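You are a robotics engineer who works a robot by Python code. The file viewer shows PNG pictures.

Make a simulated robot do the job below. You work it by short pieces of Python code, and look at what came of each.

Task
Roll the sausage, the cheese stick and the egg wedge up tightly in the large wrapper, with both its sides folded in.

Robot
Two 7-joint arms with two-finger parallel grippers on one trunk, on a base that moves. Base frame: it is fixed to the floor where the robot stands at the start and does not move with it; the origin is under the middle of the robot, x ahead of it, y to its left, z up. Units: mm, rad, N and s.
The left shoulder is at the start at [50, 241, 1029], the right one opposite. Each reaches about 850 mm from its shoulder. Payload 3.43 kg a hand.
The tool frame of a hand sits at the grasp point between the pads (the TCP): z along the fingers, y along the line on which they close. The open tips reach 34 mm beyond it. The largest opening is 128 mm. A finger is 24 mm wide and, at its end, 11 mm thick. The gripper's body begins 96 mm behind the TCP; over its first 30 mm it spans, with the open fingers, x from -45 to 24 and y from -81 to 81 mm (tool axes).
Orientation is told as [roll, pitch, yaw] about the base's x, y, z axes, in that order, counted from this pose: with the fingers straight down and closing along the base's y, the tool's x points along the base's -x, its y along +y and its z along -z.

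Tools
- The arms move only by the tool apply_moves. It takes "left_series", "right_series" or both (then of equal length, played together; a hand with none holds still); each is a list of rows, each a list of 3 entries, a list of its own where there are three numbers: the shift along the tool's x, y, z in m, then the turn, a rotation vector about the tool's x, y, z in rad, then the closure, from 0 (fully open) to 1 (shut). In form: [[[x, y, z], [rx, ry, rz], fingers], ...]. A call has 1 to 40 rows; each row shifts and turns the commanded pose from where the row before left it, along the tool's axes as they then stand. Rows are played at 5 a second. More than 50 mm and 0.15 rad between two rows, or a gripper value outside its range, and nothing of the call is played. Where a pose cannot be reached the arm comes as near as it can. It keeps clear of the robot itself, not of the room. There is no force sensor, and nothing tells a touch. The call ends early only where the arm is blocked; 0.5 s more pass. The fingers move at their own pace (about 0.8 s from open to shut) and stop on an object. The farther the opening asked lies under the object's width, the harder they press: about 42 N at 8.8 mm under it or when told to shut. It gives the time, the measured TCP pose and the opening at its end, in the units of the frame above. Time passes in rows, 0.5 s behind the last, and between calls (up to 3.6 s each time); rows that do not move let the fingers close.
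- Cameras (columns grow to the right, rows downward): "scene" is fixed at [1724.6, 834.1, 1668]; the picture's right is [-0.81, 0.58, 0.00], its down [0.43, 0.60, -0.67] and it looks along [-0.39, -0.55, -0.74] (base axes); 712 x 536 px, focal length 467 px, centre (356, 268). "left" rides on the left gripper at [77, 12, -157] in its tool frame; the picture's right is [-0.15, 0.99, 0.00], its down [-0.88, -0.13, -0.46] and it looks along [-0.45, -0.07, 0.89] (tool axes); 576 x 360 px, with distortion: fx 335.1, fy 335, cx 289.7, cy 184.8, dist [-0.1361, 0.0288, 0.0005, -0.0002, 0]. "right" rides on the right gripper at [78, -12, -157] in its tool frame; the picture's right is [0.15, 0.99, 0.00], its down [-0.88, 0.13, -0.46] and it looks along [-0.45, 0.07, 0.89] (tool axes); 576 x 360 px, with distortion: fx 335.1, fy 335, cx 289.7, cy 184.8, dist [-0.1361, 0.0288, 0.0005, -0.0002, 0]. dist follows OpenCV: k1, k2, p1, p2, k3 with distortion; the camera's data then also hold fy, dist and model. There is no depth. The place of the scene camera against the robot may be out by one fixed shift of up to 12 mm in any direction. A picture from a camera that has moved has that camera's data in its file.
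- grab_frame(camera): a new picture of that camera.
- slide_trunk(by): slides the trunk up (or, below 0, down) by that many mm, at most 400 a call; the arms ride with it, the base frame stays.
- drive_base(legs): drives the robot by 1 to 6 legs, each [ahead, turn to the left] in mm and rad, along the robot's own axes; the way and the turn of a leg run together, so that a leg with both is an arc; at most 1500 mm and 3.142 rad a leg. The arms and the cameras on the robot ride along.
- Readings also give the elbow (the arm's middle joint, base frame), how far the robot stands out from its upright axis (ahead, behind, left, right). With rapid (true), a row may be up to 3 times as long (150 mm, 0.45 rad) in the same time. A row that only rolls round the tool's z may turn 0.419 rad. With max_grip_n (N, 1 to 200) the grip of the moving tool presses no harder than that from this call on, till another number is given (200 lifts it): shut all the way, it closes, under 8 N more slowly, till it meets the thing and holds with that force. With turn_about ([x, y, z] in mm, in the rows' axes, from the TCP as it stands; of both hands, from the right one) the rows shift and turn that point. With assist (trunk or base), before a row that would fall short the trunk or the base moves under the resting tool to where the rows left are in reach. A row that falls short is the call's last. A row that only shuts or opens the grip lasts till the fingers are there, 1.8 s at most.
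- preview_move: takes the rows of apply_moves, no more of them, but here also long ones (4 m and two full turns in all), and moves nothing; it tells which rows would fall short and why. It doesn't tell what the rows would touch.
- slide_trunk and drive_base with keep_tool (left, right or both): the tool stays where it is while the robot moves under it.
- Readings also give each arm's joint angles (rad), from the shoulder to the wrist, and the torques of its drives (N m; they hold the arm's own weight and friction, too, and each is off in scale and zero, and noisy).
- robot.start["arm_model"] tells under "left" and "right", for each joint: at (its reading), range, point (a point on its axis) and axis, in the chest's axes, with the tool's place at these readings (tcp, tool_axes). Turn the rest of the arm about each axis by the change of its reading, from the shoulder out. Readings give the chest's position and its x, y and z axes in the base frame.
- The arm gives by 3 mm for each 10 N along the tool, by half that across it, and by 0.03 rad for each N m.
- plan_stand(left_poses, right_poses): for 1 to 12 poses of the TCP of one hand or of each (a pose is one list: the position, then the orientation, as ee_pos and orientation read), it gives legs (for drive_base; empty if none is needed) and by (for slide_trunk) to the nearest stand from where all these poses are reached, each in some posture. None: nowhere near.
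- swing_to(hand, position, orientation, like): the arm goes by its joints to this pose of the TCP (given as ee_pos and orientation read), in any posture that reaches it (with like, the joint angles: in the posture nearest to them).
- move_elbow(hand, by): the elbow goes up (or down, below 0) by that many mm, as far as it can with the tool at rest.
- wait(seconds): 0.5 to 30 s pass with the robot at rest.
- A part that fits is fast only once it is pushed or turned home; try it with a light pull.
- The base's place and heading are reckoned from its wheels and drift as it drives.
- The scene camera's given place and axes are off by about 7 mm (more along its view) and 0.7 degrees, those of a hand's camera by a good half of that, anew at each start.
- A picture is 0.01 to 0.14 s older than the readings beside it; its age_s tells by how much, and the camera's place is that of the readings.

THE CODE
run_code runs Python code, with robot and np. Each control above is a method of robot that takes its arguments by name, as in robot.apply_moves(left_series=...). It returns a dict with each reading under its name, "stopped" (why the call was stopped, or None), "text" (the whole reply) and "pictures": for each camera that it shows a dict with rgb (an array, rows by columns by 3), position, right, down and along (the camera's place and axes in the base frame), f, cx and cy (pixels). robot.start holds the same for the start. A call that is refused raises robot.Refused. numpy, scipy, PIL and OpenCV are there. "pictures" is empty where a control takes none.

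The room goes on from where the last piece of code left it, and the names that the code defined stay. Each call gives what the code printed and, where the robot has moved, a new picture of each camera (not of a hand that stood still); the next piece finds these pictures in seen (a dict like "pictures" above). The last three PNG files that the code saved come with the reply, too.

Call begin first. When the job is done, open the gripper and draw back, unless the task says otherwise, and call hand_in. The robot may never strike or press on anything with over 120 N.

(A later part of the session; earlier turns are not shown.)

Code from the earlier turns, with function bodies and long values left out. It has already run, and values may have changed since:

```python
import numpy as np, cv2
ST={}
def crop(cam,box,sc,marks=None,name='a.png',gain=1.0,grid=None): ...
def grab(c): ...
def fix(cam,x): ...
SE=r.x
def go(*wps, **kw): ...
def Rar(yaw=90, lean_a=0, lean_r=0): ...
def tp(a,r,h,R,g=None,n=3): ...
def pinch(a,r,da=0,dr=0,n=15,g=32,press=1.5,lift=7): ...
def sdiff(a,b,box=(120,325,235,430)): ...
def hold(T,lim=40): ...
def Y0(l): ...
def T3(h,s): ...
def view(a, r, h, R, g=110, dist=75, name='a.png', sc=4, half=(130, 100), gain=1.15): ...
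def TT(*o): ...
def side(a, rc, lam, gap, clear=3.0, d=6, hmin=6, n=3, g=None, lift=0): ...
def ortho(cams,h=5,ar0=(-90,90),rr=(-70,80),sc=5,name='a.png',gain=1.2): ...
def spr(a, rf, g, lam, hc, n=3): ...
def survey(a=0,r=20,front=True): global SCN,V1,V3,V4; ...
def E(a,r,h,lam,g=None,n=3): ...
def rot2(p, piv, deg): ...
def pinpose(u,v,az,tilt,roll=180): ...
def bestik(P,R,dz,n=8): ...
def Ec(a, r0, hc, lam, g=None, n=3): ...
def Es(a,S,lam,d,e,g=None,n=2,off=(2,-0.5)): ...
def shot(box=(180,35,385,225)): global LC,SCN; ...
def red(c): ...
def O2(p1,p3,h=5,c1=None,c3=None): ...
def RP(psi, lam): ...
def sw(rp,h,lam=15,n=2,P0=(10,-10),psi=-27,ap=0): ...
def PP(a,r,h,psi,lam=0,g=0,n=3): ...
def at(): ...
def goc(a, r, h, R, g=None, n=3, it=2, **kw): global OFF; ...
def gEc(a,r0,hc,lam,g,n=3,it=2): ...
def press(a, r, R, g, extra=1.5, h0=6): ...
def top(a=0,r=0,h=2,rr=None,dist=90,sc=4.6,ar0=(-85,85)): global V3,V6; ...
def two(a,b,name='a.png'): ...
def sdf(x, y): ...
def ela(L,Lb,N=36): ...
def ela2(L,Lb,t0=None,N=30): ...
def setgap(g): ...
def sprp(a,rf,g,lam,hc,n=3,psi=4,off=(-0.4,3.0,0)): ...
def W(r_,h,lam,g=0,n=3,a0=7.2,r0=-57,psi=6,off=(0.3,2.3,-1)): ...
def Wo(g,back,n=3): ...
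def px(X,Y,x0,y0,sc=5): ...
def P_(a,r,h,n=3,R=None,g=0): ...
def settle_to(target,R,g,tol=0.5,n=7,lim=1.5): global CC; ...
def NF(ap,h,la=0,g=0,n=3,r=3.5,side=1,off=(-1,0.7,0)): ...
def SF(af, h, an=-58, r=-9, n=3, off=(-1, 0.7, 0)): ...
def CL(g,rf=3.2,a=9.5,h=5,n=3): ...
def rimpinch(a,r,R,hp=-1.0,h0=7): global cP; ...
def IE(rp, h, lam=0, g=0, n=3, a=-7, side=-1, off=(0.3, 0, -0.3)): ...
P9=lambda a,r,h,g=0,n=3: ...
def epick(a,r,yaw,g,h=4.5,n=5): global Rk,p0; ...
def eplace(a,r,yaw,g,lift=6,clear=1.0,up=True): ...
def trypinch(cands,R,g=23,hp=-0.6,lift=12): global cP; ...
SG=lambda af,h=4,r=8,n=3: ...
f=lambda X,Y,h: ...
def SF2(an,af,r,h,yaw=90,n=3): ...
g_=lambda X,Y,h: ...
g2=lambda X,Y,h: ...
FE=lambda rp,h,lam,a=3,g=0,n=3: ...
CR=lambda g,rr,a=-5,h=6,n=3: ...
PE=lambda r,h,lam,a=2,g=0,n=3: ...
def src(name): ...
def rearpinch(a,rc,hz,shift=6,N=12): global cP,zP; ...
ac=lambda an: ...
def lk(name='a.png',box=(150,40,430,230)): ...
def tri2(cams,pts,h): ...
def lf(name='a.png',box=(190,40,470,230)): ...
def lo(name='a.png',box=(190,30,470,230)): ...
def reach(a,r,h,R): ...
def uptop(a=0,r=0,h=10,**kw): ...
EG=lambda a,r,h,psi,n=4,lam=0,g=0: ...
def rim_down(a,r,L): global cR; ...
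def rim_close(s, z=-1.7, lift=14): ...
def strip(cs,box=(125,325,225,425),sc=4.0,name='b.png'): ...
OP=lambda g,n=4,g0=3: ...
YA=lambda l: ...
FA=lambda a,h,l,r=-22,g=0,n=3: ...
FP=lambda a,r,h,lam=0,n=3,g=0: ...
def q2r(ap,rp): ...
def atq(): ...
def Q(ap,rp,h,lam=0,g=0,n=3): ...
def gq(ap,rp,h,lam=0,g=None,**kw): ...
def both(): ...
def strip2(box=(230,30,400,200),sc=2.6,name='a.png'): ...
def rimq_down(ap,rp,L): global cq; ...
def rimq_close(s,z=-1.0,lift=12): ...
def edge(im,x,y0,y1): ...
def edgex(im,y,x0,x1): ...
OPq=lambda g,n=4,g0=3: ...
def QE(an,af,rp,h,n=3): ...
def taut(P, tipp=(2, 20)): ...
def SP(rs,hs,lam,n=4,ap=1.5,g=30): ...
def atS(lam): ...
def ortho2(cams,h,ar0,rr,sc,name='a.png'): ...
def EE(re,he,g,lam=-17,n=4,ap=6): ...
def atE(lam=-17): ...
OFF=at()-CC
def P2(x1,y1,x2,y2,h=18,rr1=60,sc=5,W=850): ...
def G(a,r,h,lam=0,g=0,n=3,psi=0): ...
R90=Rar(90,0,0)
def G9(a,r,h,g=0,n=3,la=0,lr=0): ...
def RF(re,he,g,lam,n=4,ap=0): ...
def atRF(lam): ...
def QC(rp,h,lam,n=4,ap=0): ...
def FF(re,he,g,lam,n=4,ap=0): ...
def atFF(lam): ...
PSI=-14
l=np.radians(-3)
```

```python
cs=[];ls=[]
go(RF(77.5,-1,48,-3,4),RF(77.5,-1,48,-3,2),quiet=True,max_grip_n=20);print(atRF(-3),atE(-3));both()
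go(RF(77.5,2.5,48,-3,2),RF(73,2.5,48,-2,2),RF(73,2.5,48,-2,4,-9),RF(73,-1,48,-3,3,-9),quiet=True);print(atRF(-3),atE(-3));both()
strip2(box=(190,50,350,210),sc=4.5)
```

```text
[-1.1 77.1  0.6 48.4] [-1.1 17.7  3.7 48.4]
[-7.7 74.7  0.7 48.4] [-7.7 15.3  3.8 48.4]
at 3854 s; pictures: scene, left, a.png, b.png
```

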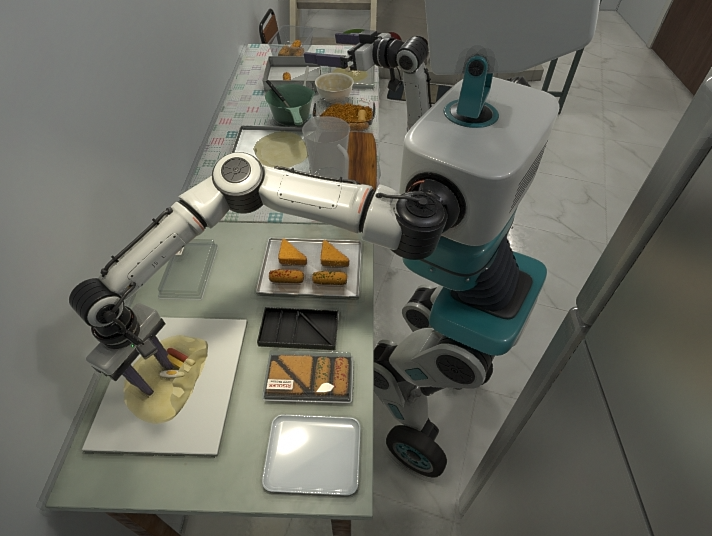

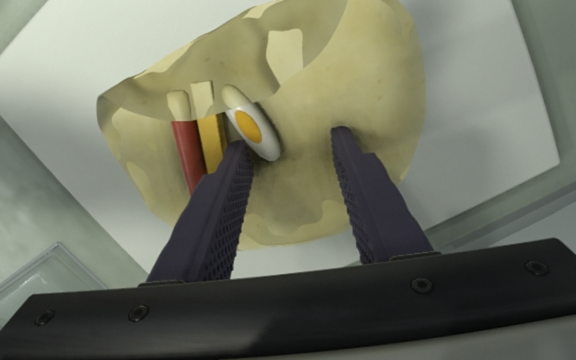

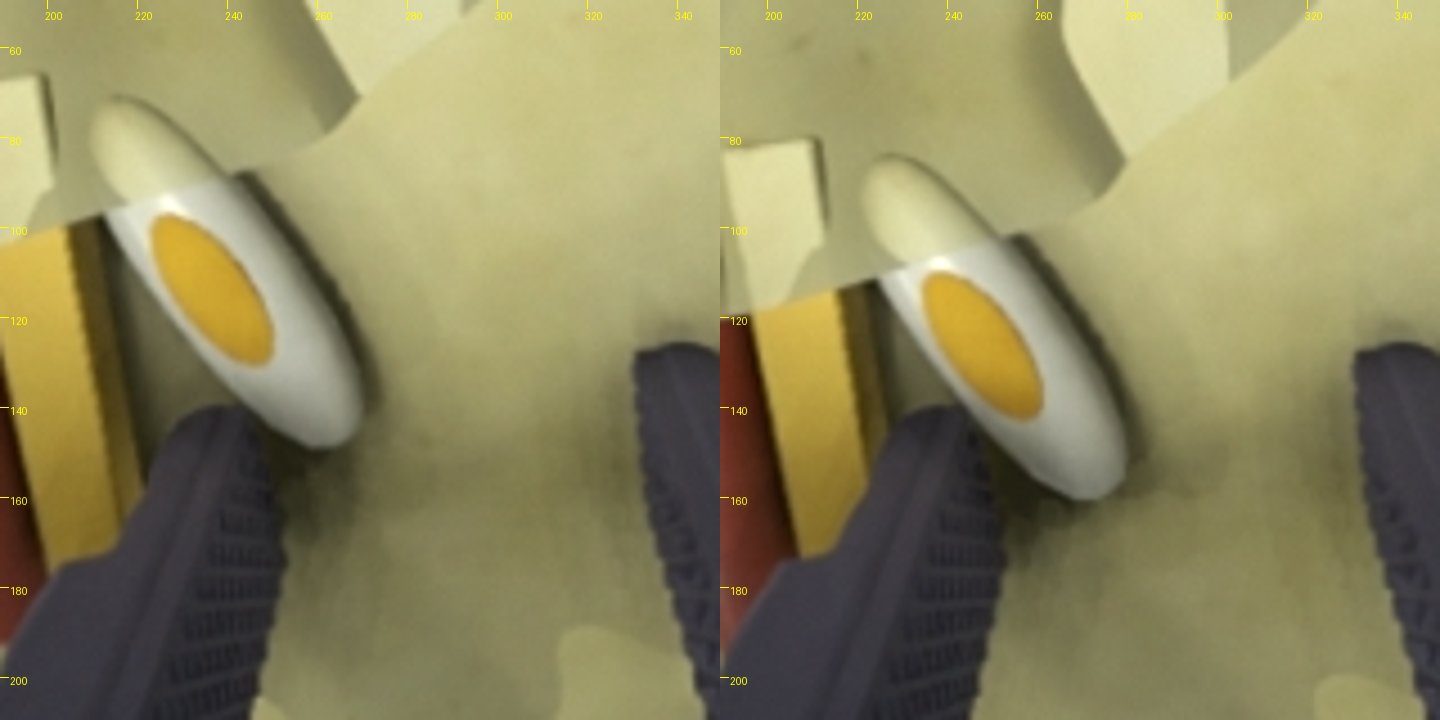

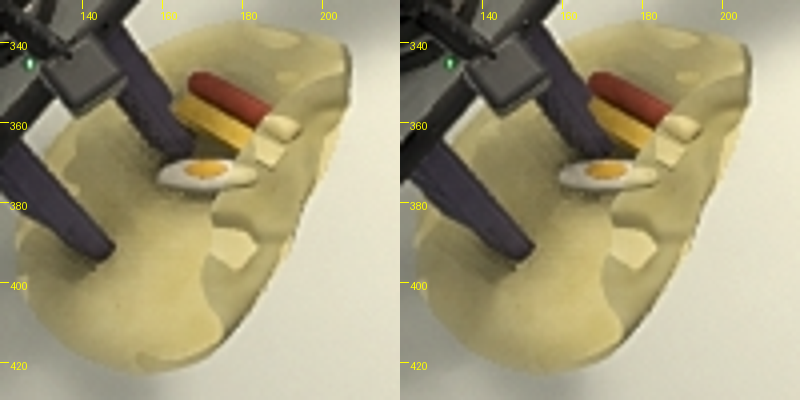

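```python
cs=[];ls=[]
go(RF(74.7,2.5,48,-3,2,-9),RF(71.5,2.5,48,-2,2,-9),RF(72,2.5,48,-2,4,-17),RF(72,-1,48,-3,3,-17),quiet=True);print(atRF(-3),atE(-3));both()
go(RF(72,-1,40,-3,4,-17),RF(72,-1,40,-3,2,-17),quiet=True,max_grip_n=20);print(atRF(-3),atE(-3));both()
strip2(box=(190,50,350,210),sc=4.5)
```

```text
[-15.5  72.8  -0.3  48.4] [-15.5  13.4   2.8  48.4]
[-16.8  72.9   0.7  39.8] [-16.8  22.1   3.3  39.8]
at 3859 s; pictures: scene, left, a.png, b.png
```

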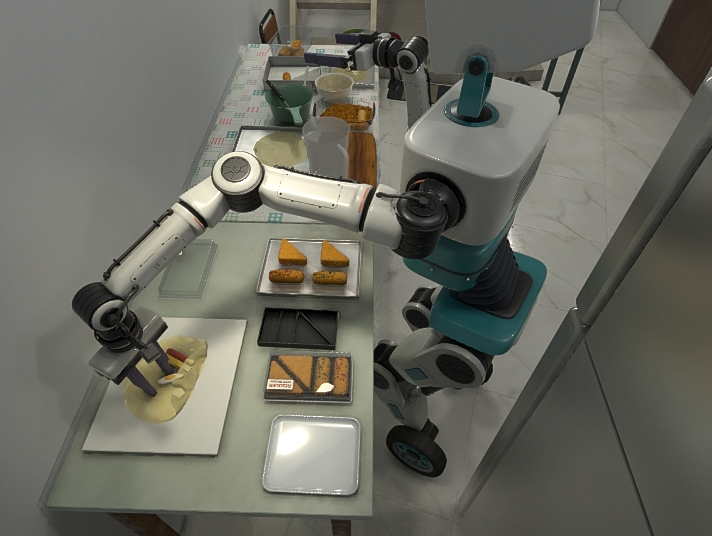

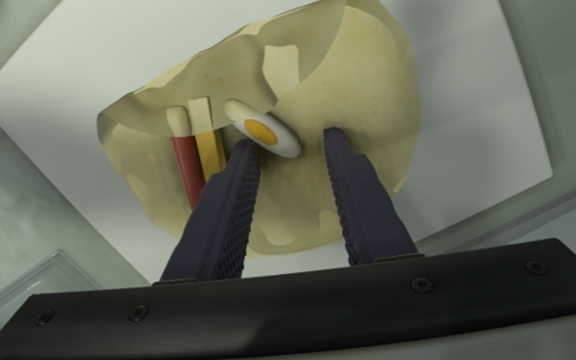

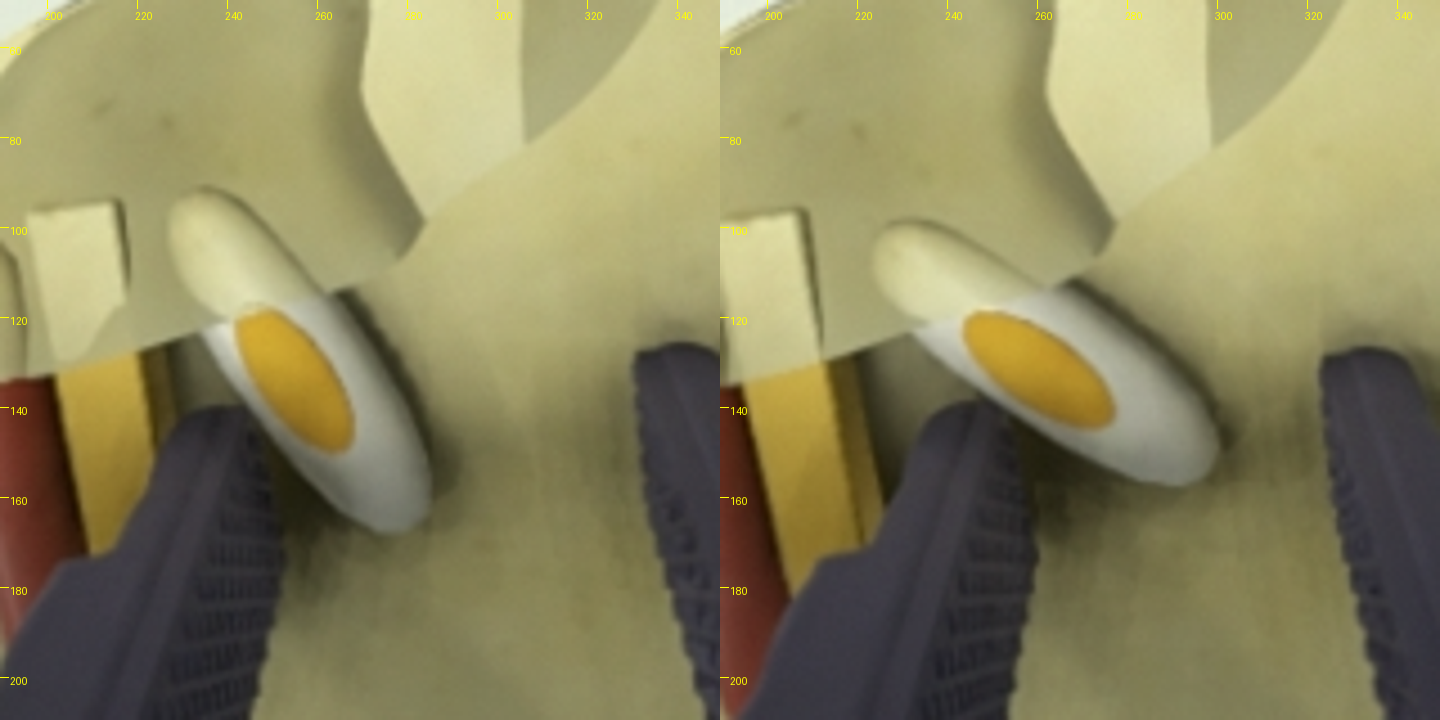

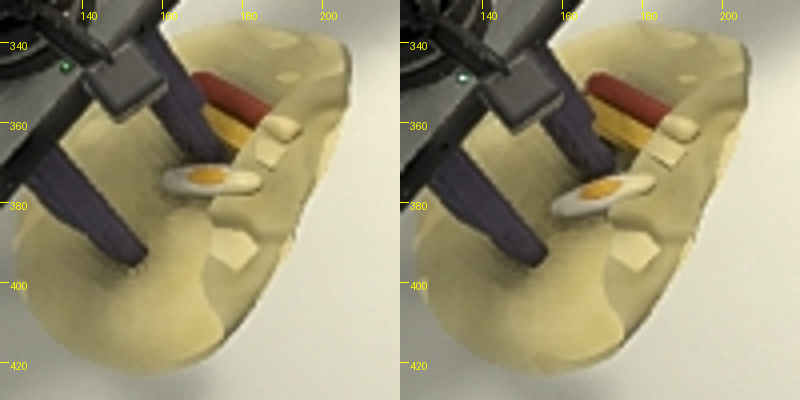

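```python
go(RF(71,4,43,-3,2,-17),RF(71,45,43,-3,4,-17),quiet=True,max_grip_n=200)
uptop(15,-10,h=6,rr=(-110,100),ar0=(-65,115),sc=4.7)
```

```text
at 3867 s; pictures: scene, left, a.png
```

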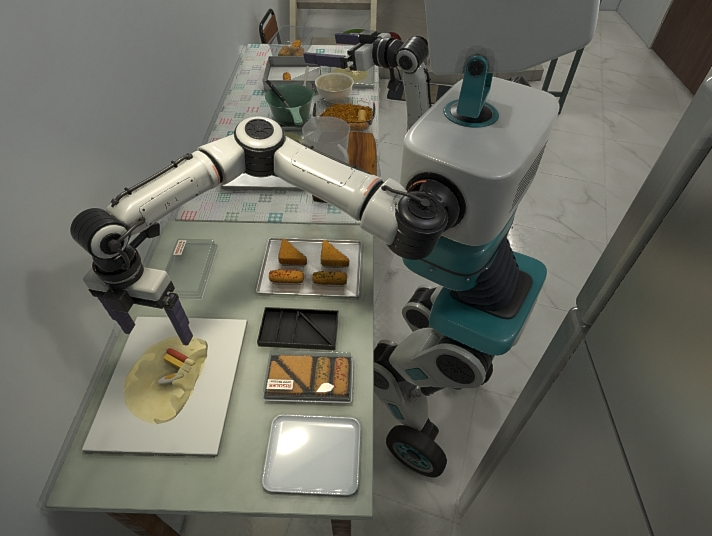

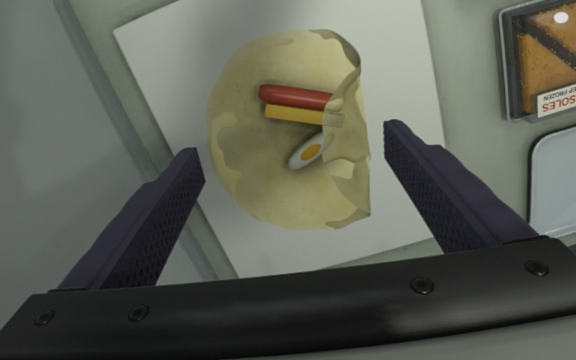

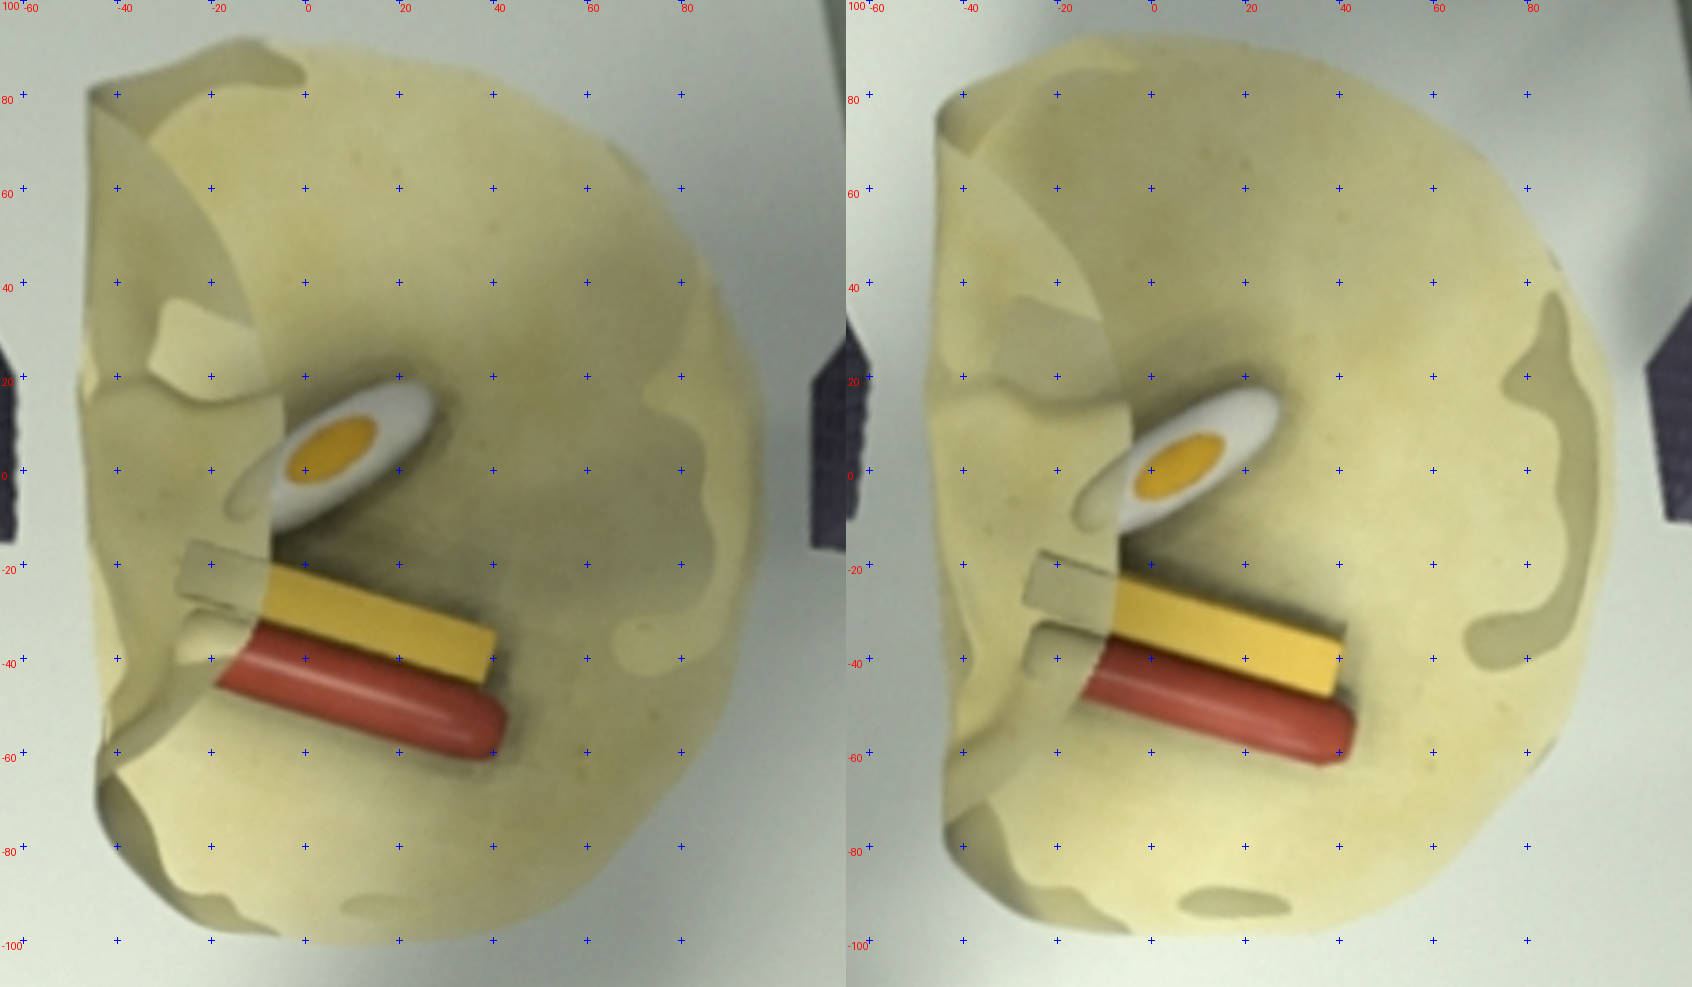

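```python
O=np.array([5.,2.]);PSI=12
go(tp(13,4,75,R90,34,4),quiet=True)
go(tp(13,4,50,RP(PSI,0),28,5),quiet=True,astep=0.14);print(ST['left_elbow'])
setgap(28)
gq(8,1.5,25,0,28,n=3,it=2)
gq(8,1.5,13,0,28,n=3,it=2)
cs=[];ls=[];both()
go(Q(8,1.5,6,0,28,3),Q(8,1.5,2.5,0,28,3),quiet=True);print(atq());both()
go(Q(8,0.5,2.5,0,20,4),Q(8,0,2.5,0,12,4),Q(8,0,2.5,0,12,3),quiet=True,max_grip_n=4);print(atq(),ST['left_finger_gap']);both()
strip2(box=(210,60,370,210),sc=3.6)
```

```text
[1478.3, 169.0, 1161.7]
gap set 28.1
at [12.3  6.  25.7] off [1.  3.2 4.2] gap 28.1
 q [ 8.   2.4 25.7]
at [11.6  4.6 12.7] off [1.4 1.6 3. ] gap 28.1
 q [ 7.   1.2 12.7]
[8.4 3.2 2.7]
[8.2 1.  1.8] 16.2
at 3878 s; pictures: scene, left, a.png, b.png
```

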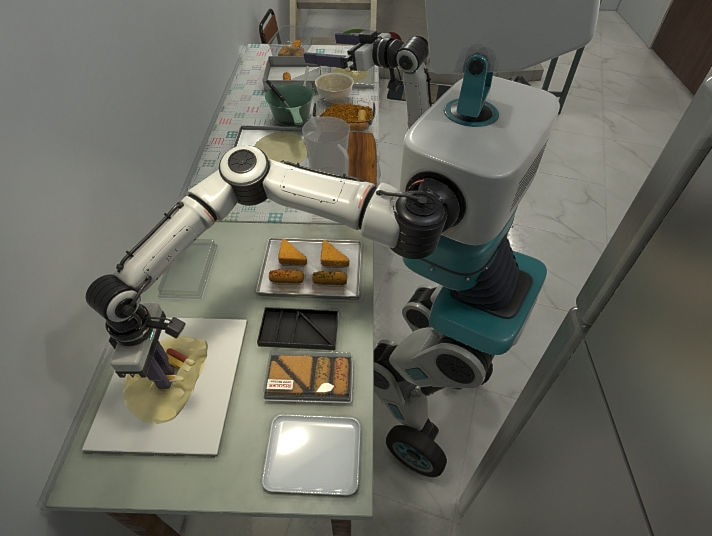

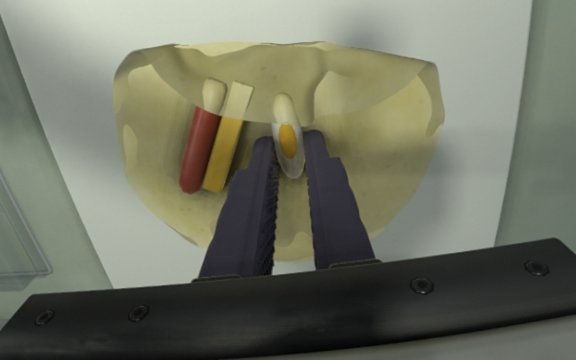

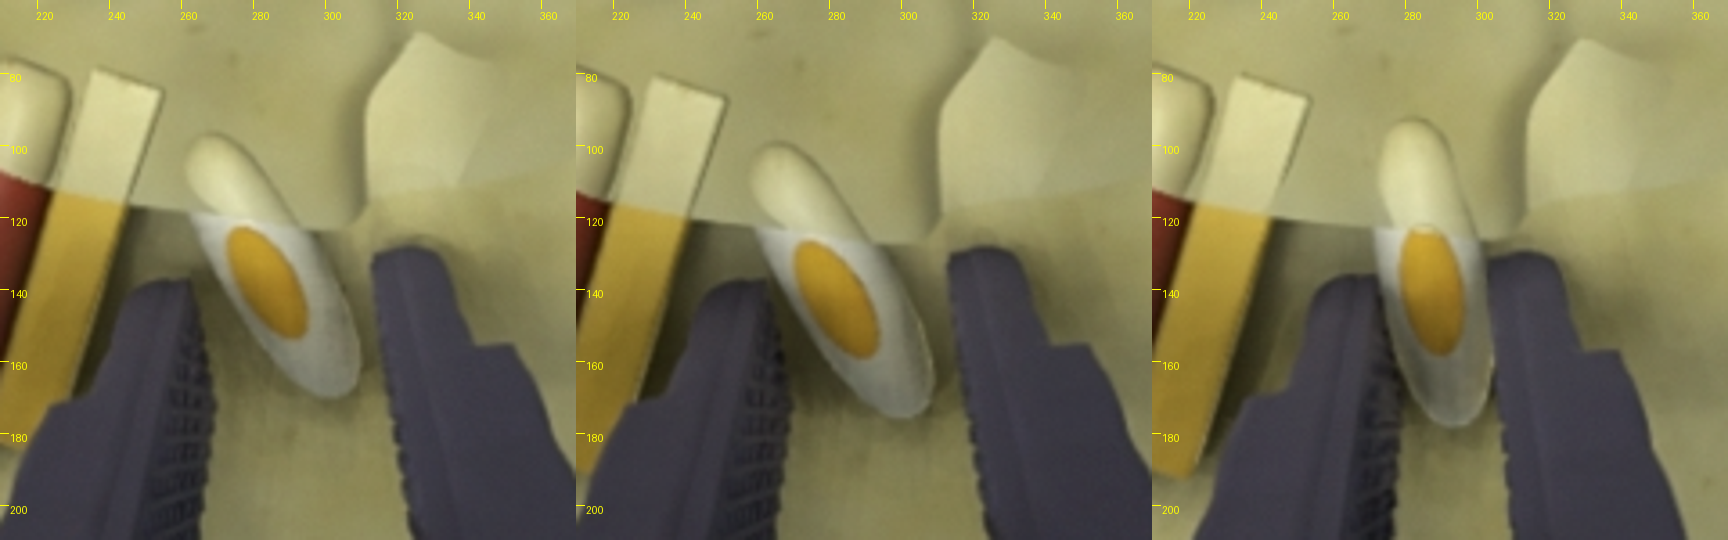

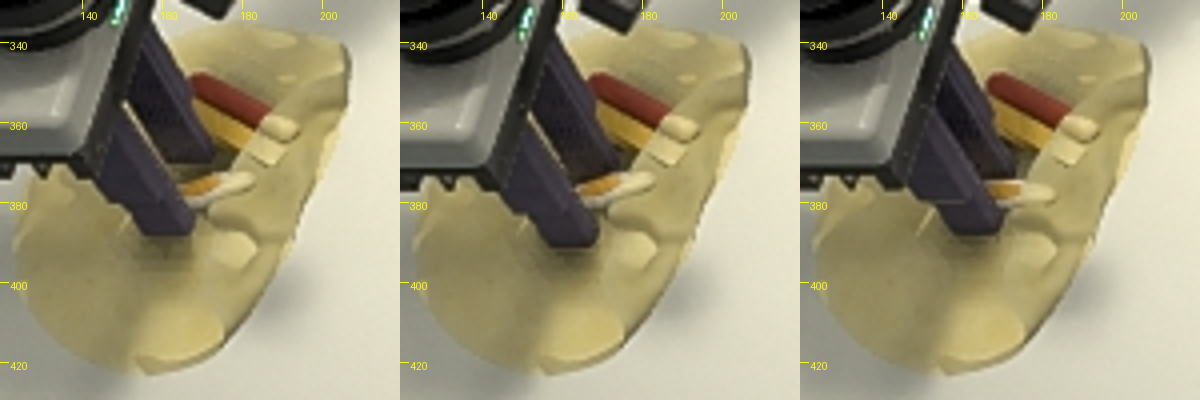

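```python
cs=[];ls=[]
go(Q(8,0,5.5,0,12,3),quiet=True)
go(G(14,12,5.5,0,12,5,6),quiet=True);print(at(),ST['left_finger_gap']);both()
go(G(14,22,5.5,0,12,5,0),quiet=True);print(at(),ST['left_finger_gap']);both()
go(G(14,22,3,0,12,3,0),G(14,22,3,0,24,4,0),G(14,22,3,0,24,2,0),quiet=True,max_grip_n=20);print(at(),ST['left_finger_gap'])
go(G(15,22,40,0,24,4,0),quiet=True);both()
strip2(box=(190,50,390,210),sc=2.9)
```

```text
[12.1 12.6  6.2] 16.2
[13.7 23.1  5. ] 16.2
[14.  23.5  3.5] 28.6
at 3886 s; pictures: scene, left, a.png, b.png
```

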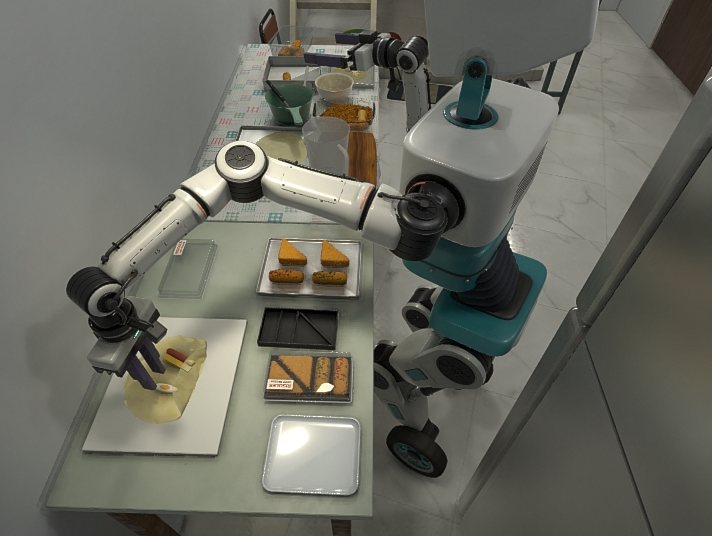

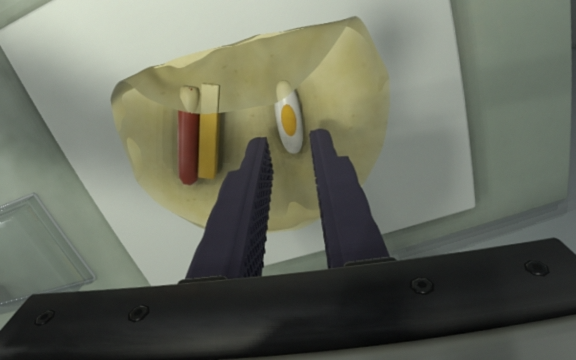

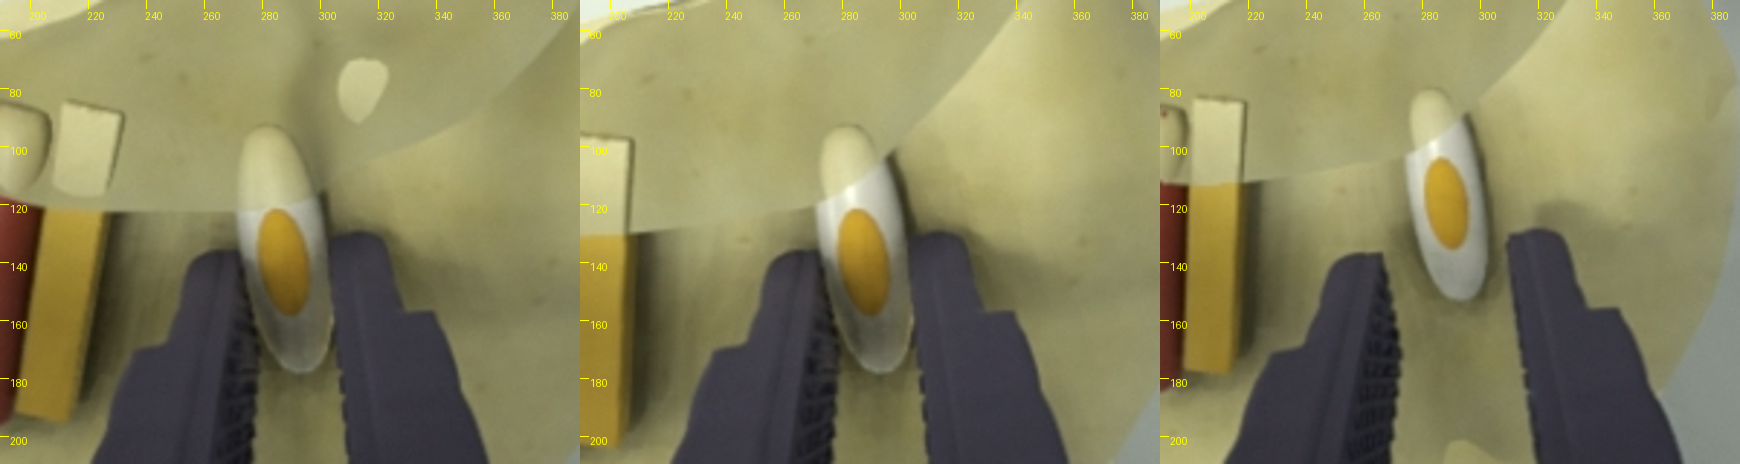

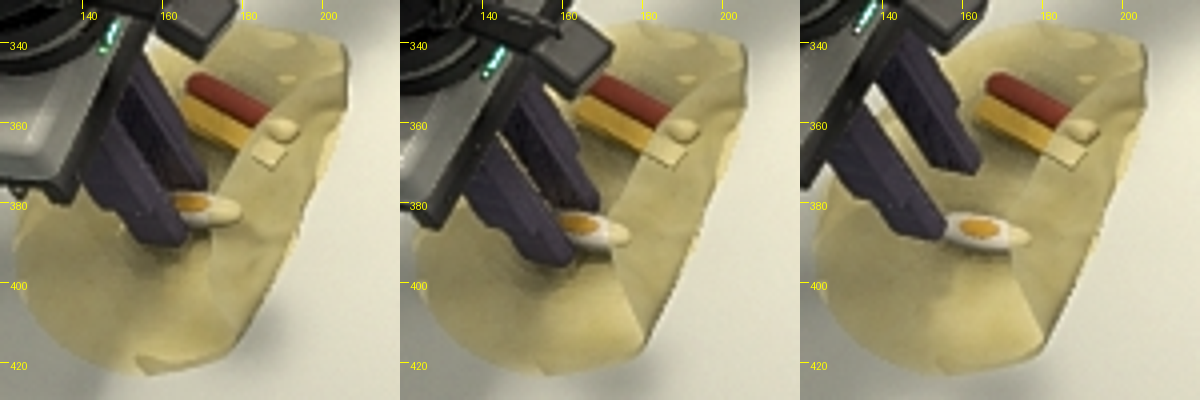

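```python
O=np.array([6.,-39.3]);PSI=-17
go(tp(10,-40,45,RP(PSI,0),37,6),quiet=True,max_grip_n=200);print(ST['left_elbow'])
setgap(37)
gq(4,0,25,0,37,n=3,it=2)
gq(4,0,14,0,37,n=3,it=1)
cs=[];ls=[];both()
go(Q(4,0,6,0,37,3),Q(4,0,3,0,37,3),quiet=True);print(atq());both()
go(Q(4,0,3,0,30,4),Q(4,0,3,0,22,4),Q(4,0,3,0,22,3),quiet=True,max_grip_n=4);print(atq(),ST['left_finger_gap']);both()
go(Q(4,0,6,0,22,3),quiet=True);print(atq(),ST['left_finger_gap']);both()
strip2(box=(220,60,370,220),sc=2.9)
```

```text
[1442.7, 149.2, 1170.2]
gap set 37.3
at [  9.4 -39.9  24.9] off [0.7 3.3 2.5] gap 37.3
 q [ 3.4  0.4 24.9]
at [ 10.7 -40.2  14.5] off [1.5 3.6 3. ] gap 37.3
 q [ 4.8  0.5 14.5]
[ 4.  -2.1  3.4]
[ 3.9 -2.2  3.7] 26.9
[2.8 0.  5.6] 27.2
at 3900 s; pictures: scene, left, a.png, b.png
```

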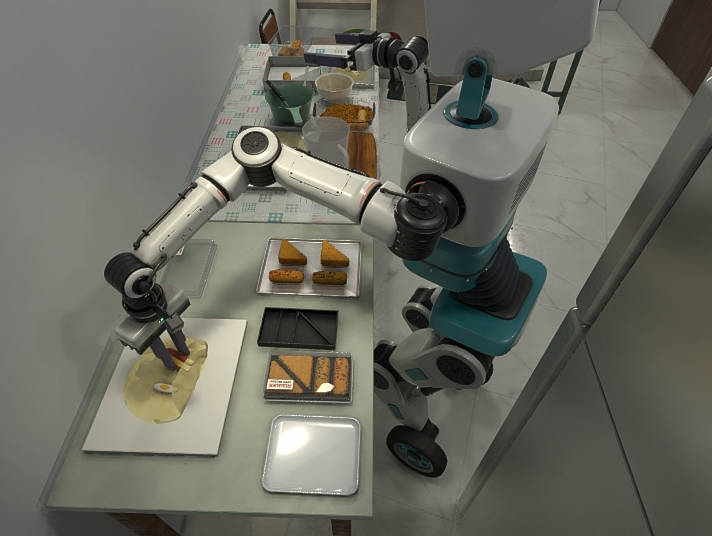

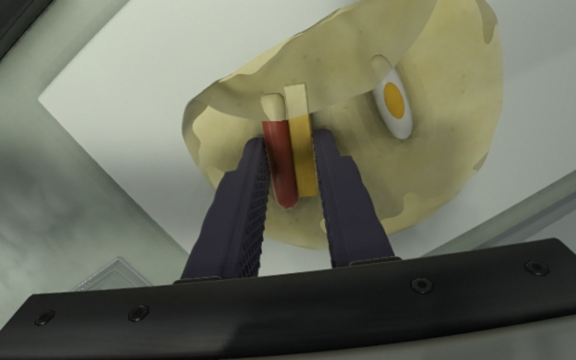

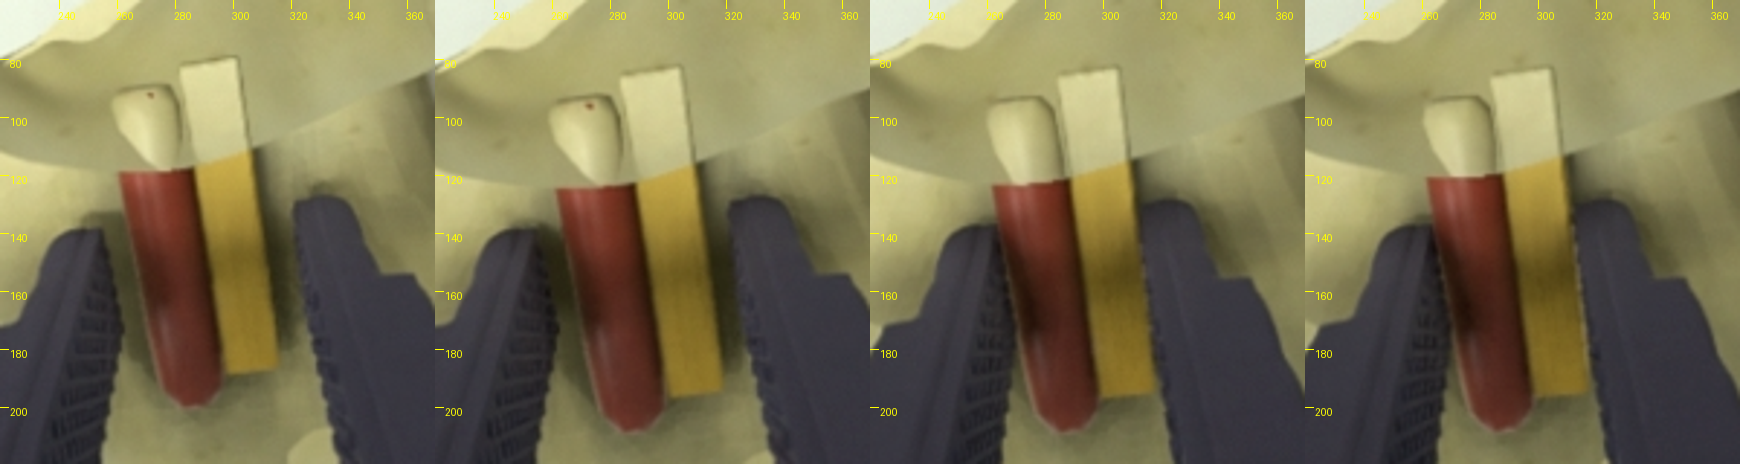

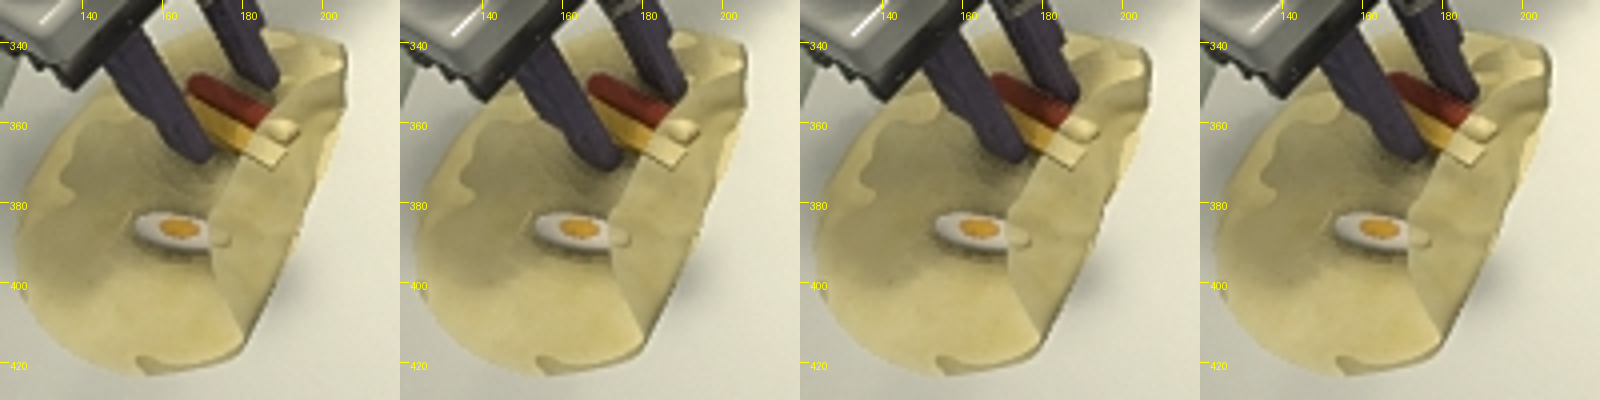

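```python
cs=[];ls=[]
go(G(8.5,-32,6.5,0,22,5,-8),quiet=True);print(at(),ST['left_finger_gap']);both()
go(G(7.5,-16.5,6.5,0,22,7,0),quiet=True);print(at(),ST['left_finger_gap']);both()
p=at();OFF=OFF+np.r_[p[:2]-[7.5,-16.5],0]*0.7
go(G(7.5,-16.5,3.3,0,22,3,0),quiet=True);print(at())
go(G(7.5,-16.5,3.3,0,33,4,0),G(7.5,-16.5,3.3,0,33,3,0),quiet=True,max_grip_n=20);print(at(),ST['left_finger_gap'])
go(G(8,-16.5,45,0,33,4,0),quiet=True);both()
strip2(box=(190,50,390,210),sc=2.9,name='c.png')
uptop(15,-5,h=9,rr=(-110,100),ar0=(-65,115),sc=4.7)
```

```text
[  8.7 -32.4   6.4] 27.2
[  6.9 -16.9   7.5] 27.1
[  8.  -16.7   3.9]
[  7.2 -17.3   3.4] 32.9
at 3914 s; pictures: scene, left, c.png, b.png, a.png
```

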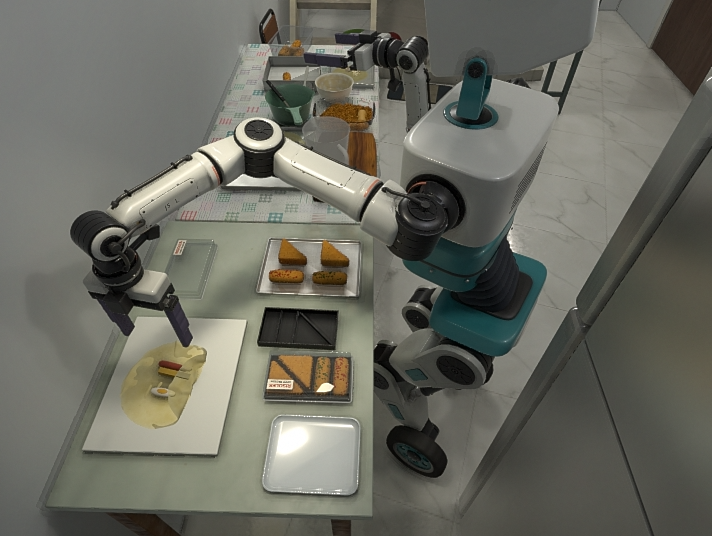

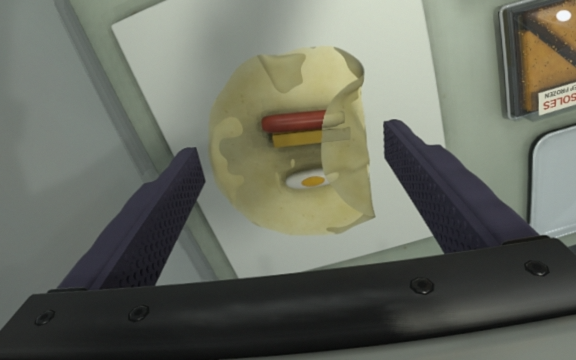

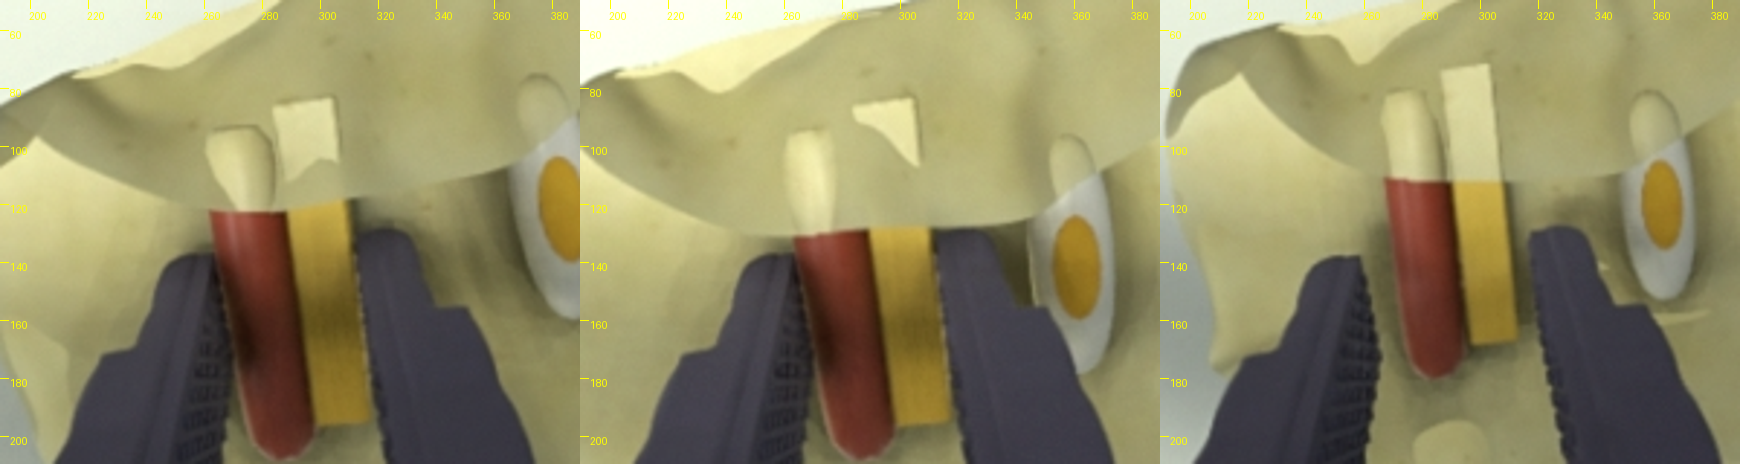

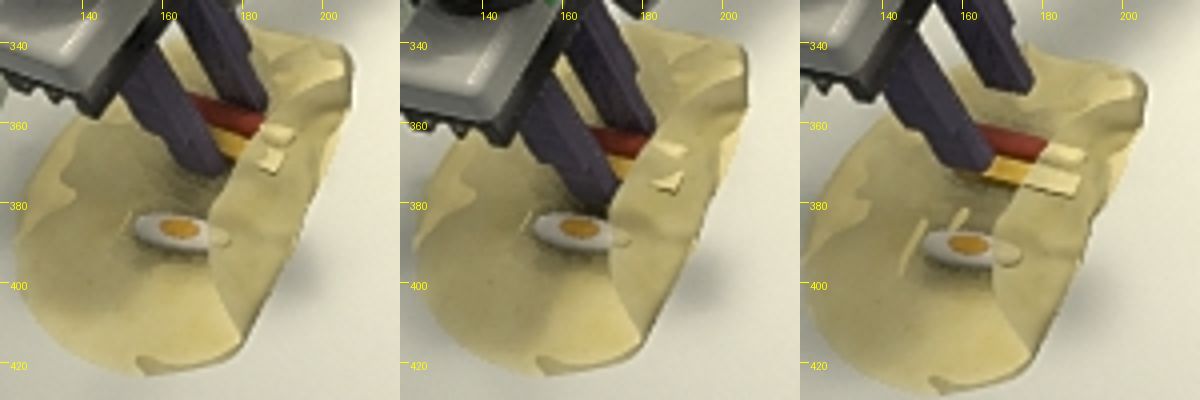

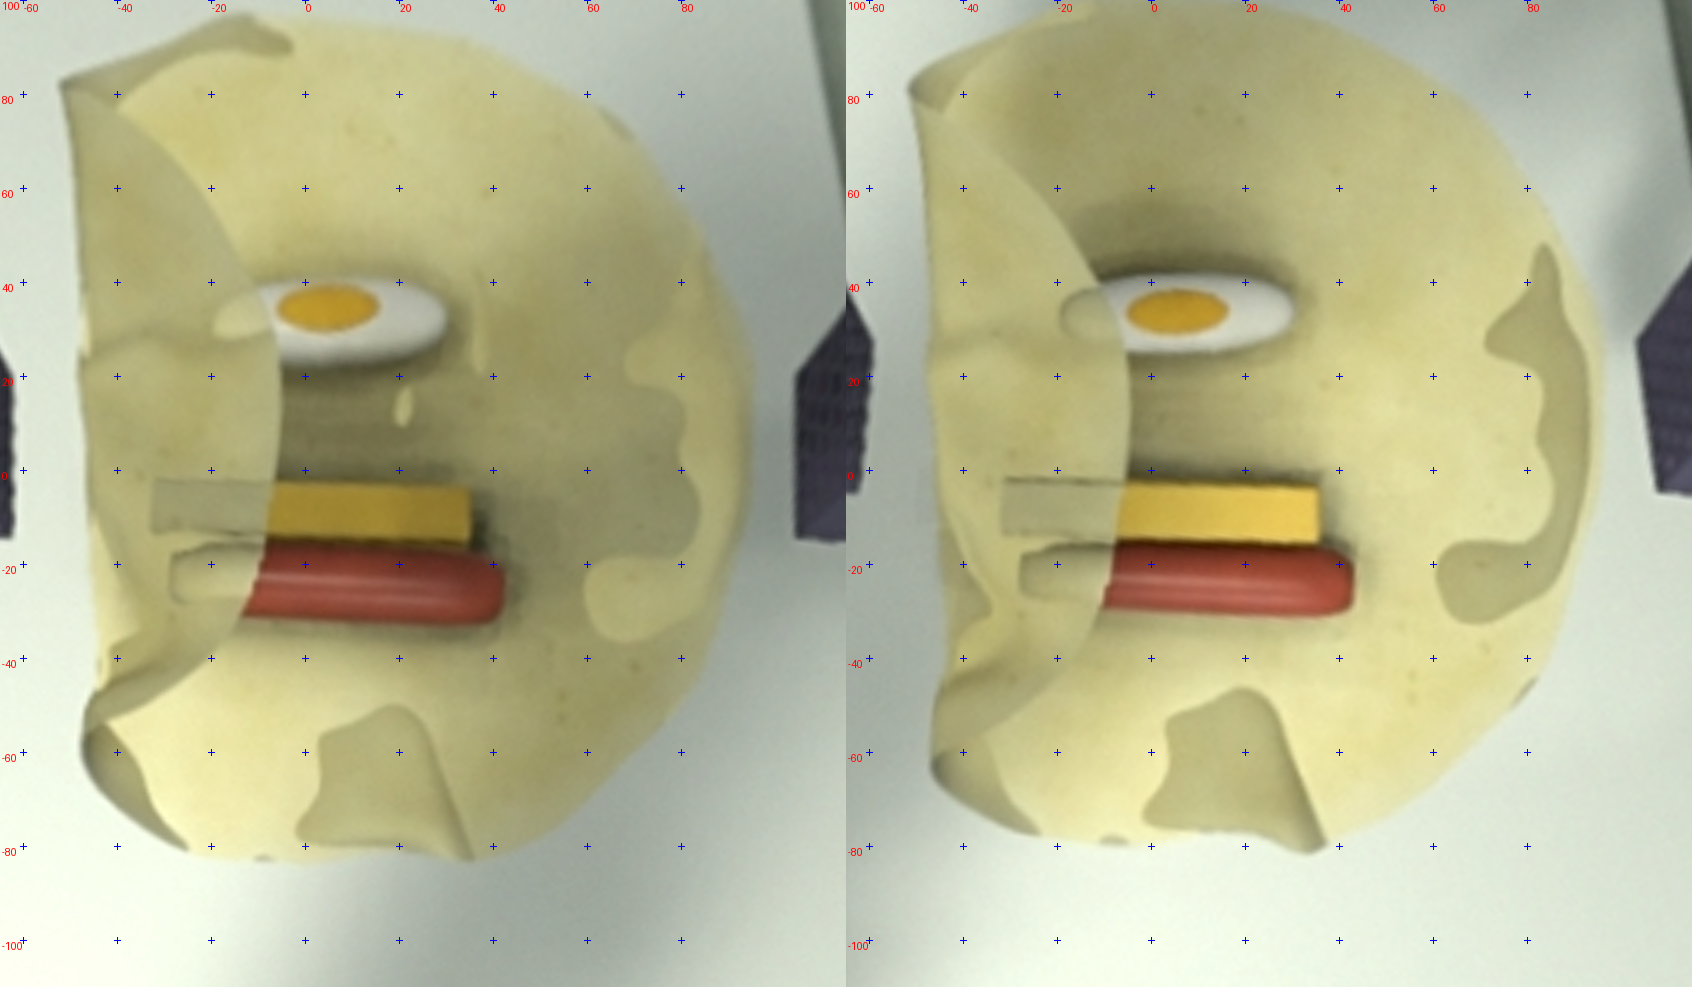

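```python
W1=view(10,-45,5,Rar(90,0,15),dist=45,name='a.png',sc=3.5,half=(150,110))
W2=view(10,-10,5,Rar(90,0,-25),dist=45,name='b.png',sc=3.5,half=(150,110))
go(tp(10,-20,90,R90,100,4),quiet=True,astep=0.14)
SCN=fix(grab('scene'),SE);crop(SCN,(110,325,225,440),8,name='c.png',gain=1.15,grid=20)
print(ST['left_elbow'])
```

```text
[1455.4, 156.2, 1162.4]
at 3918 s; pictures: scene, left, a.png, b.png, c.png
```

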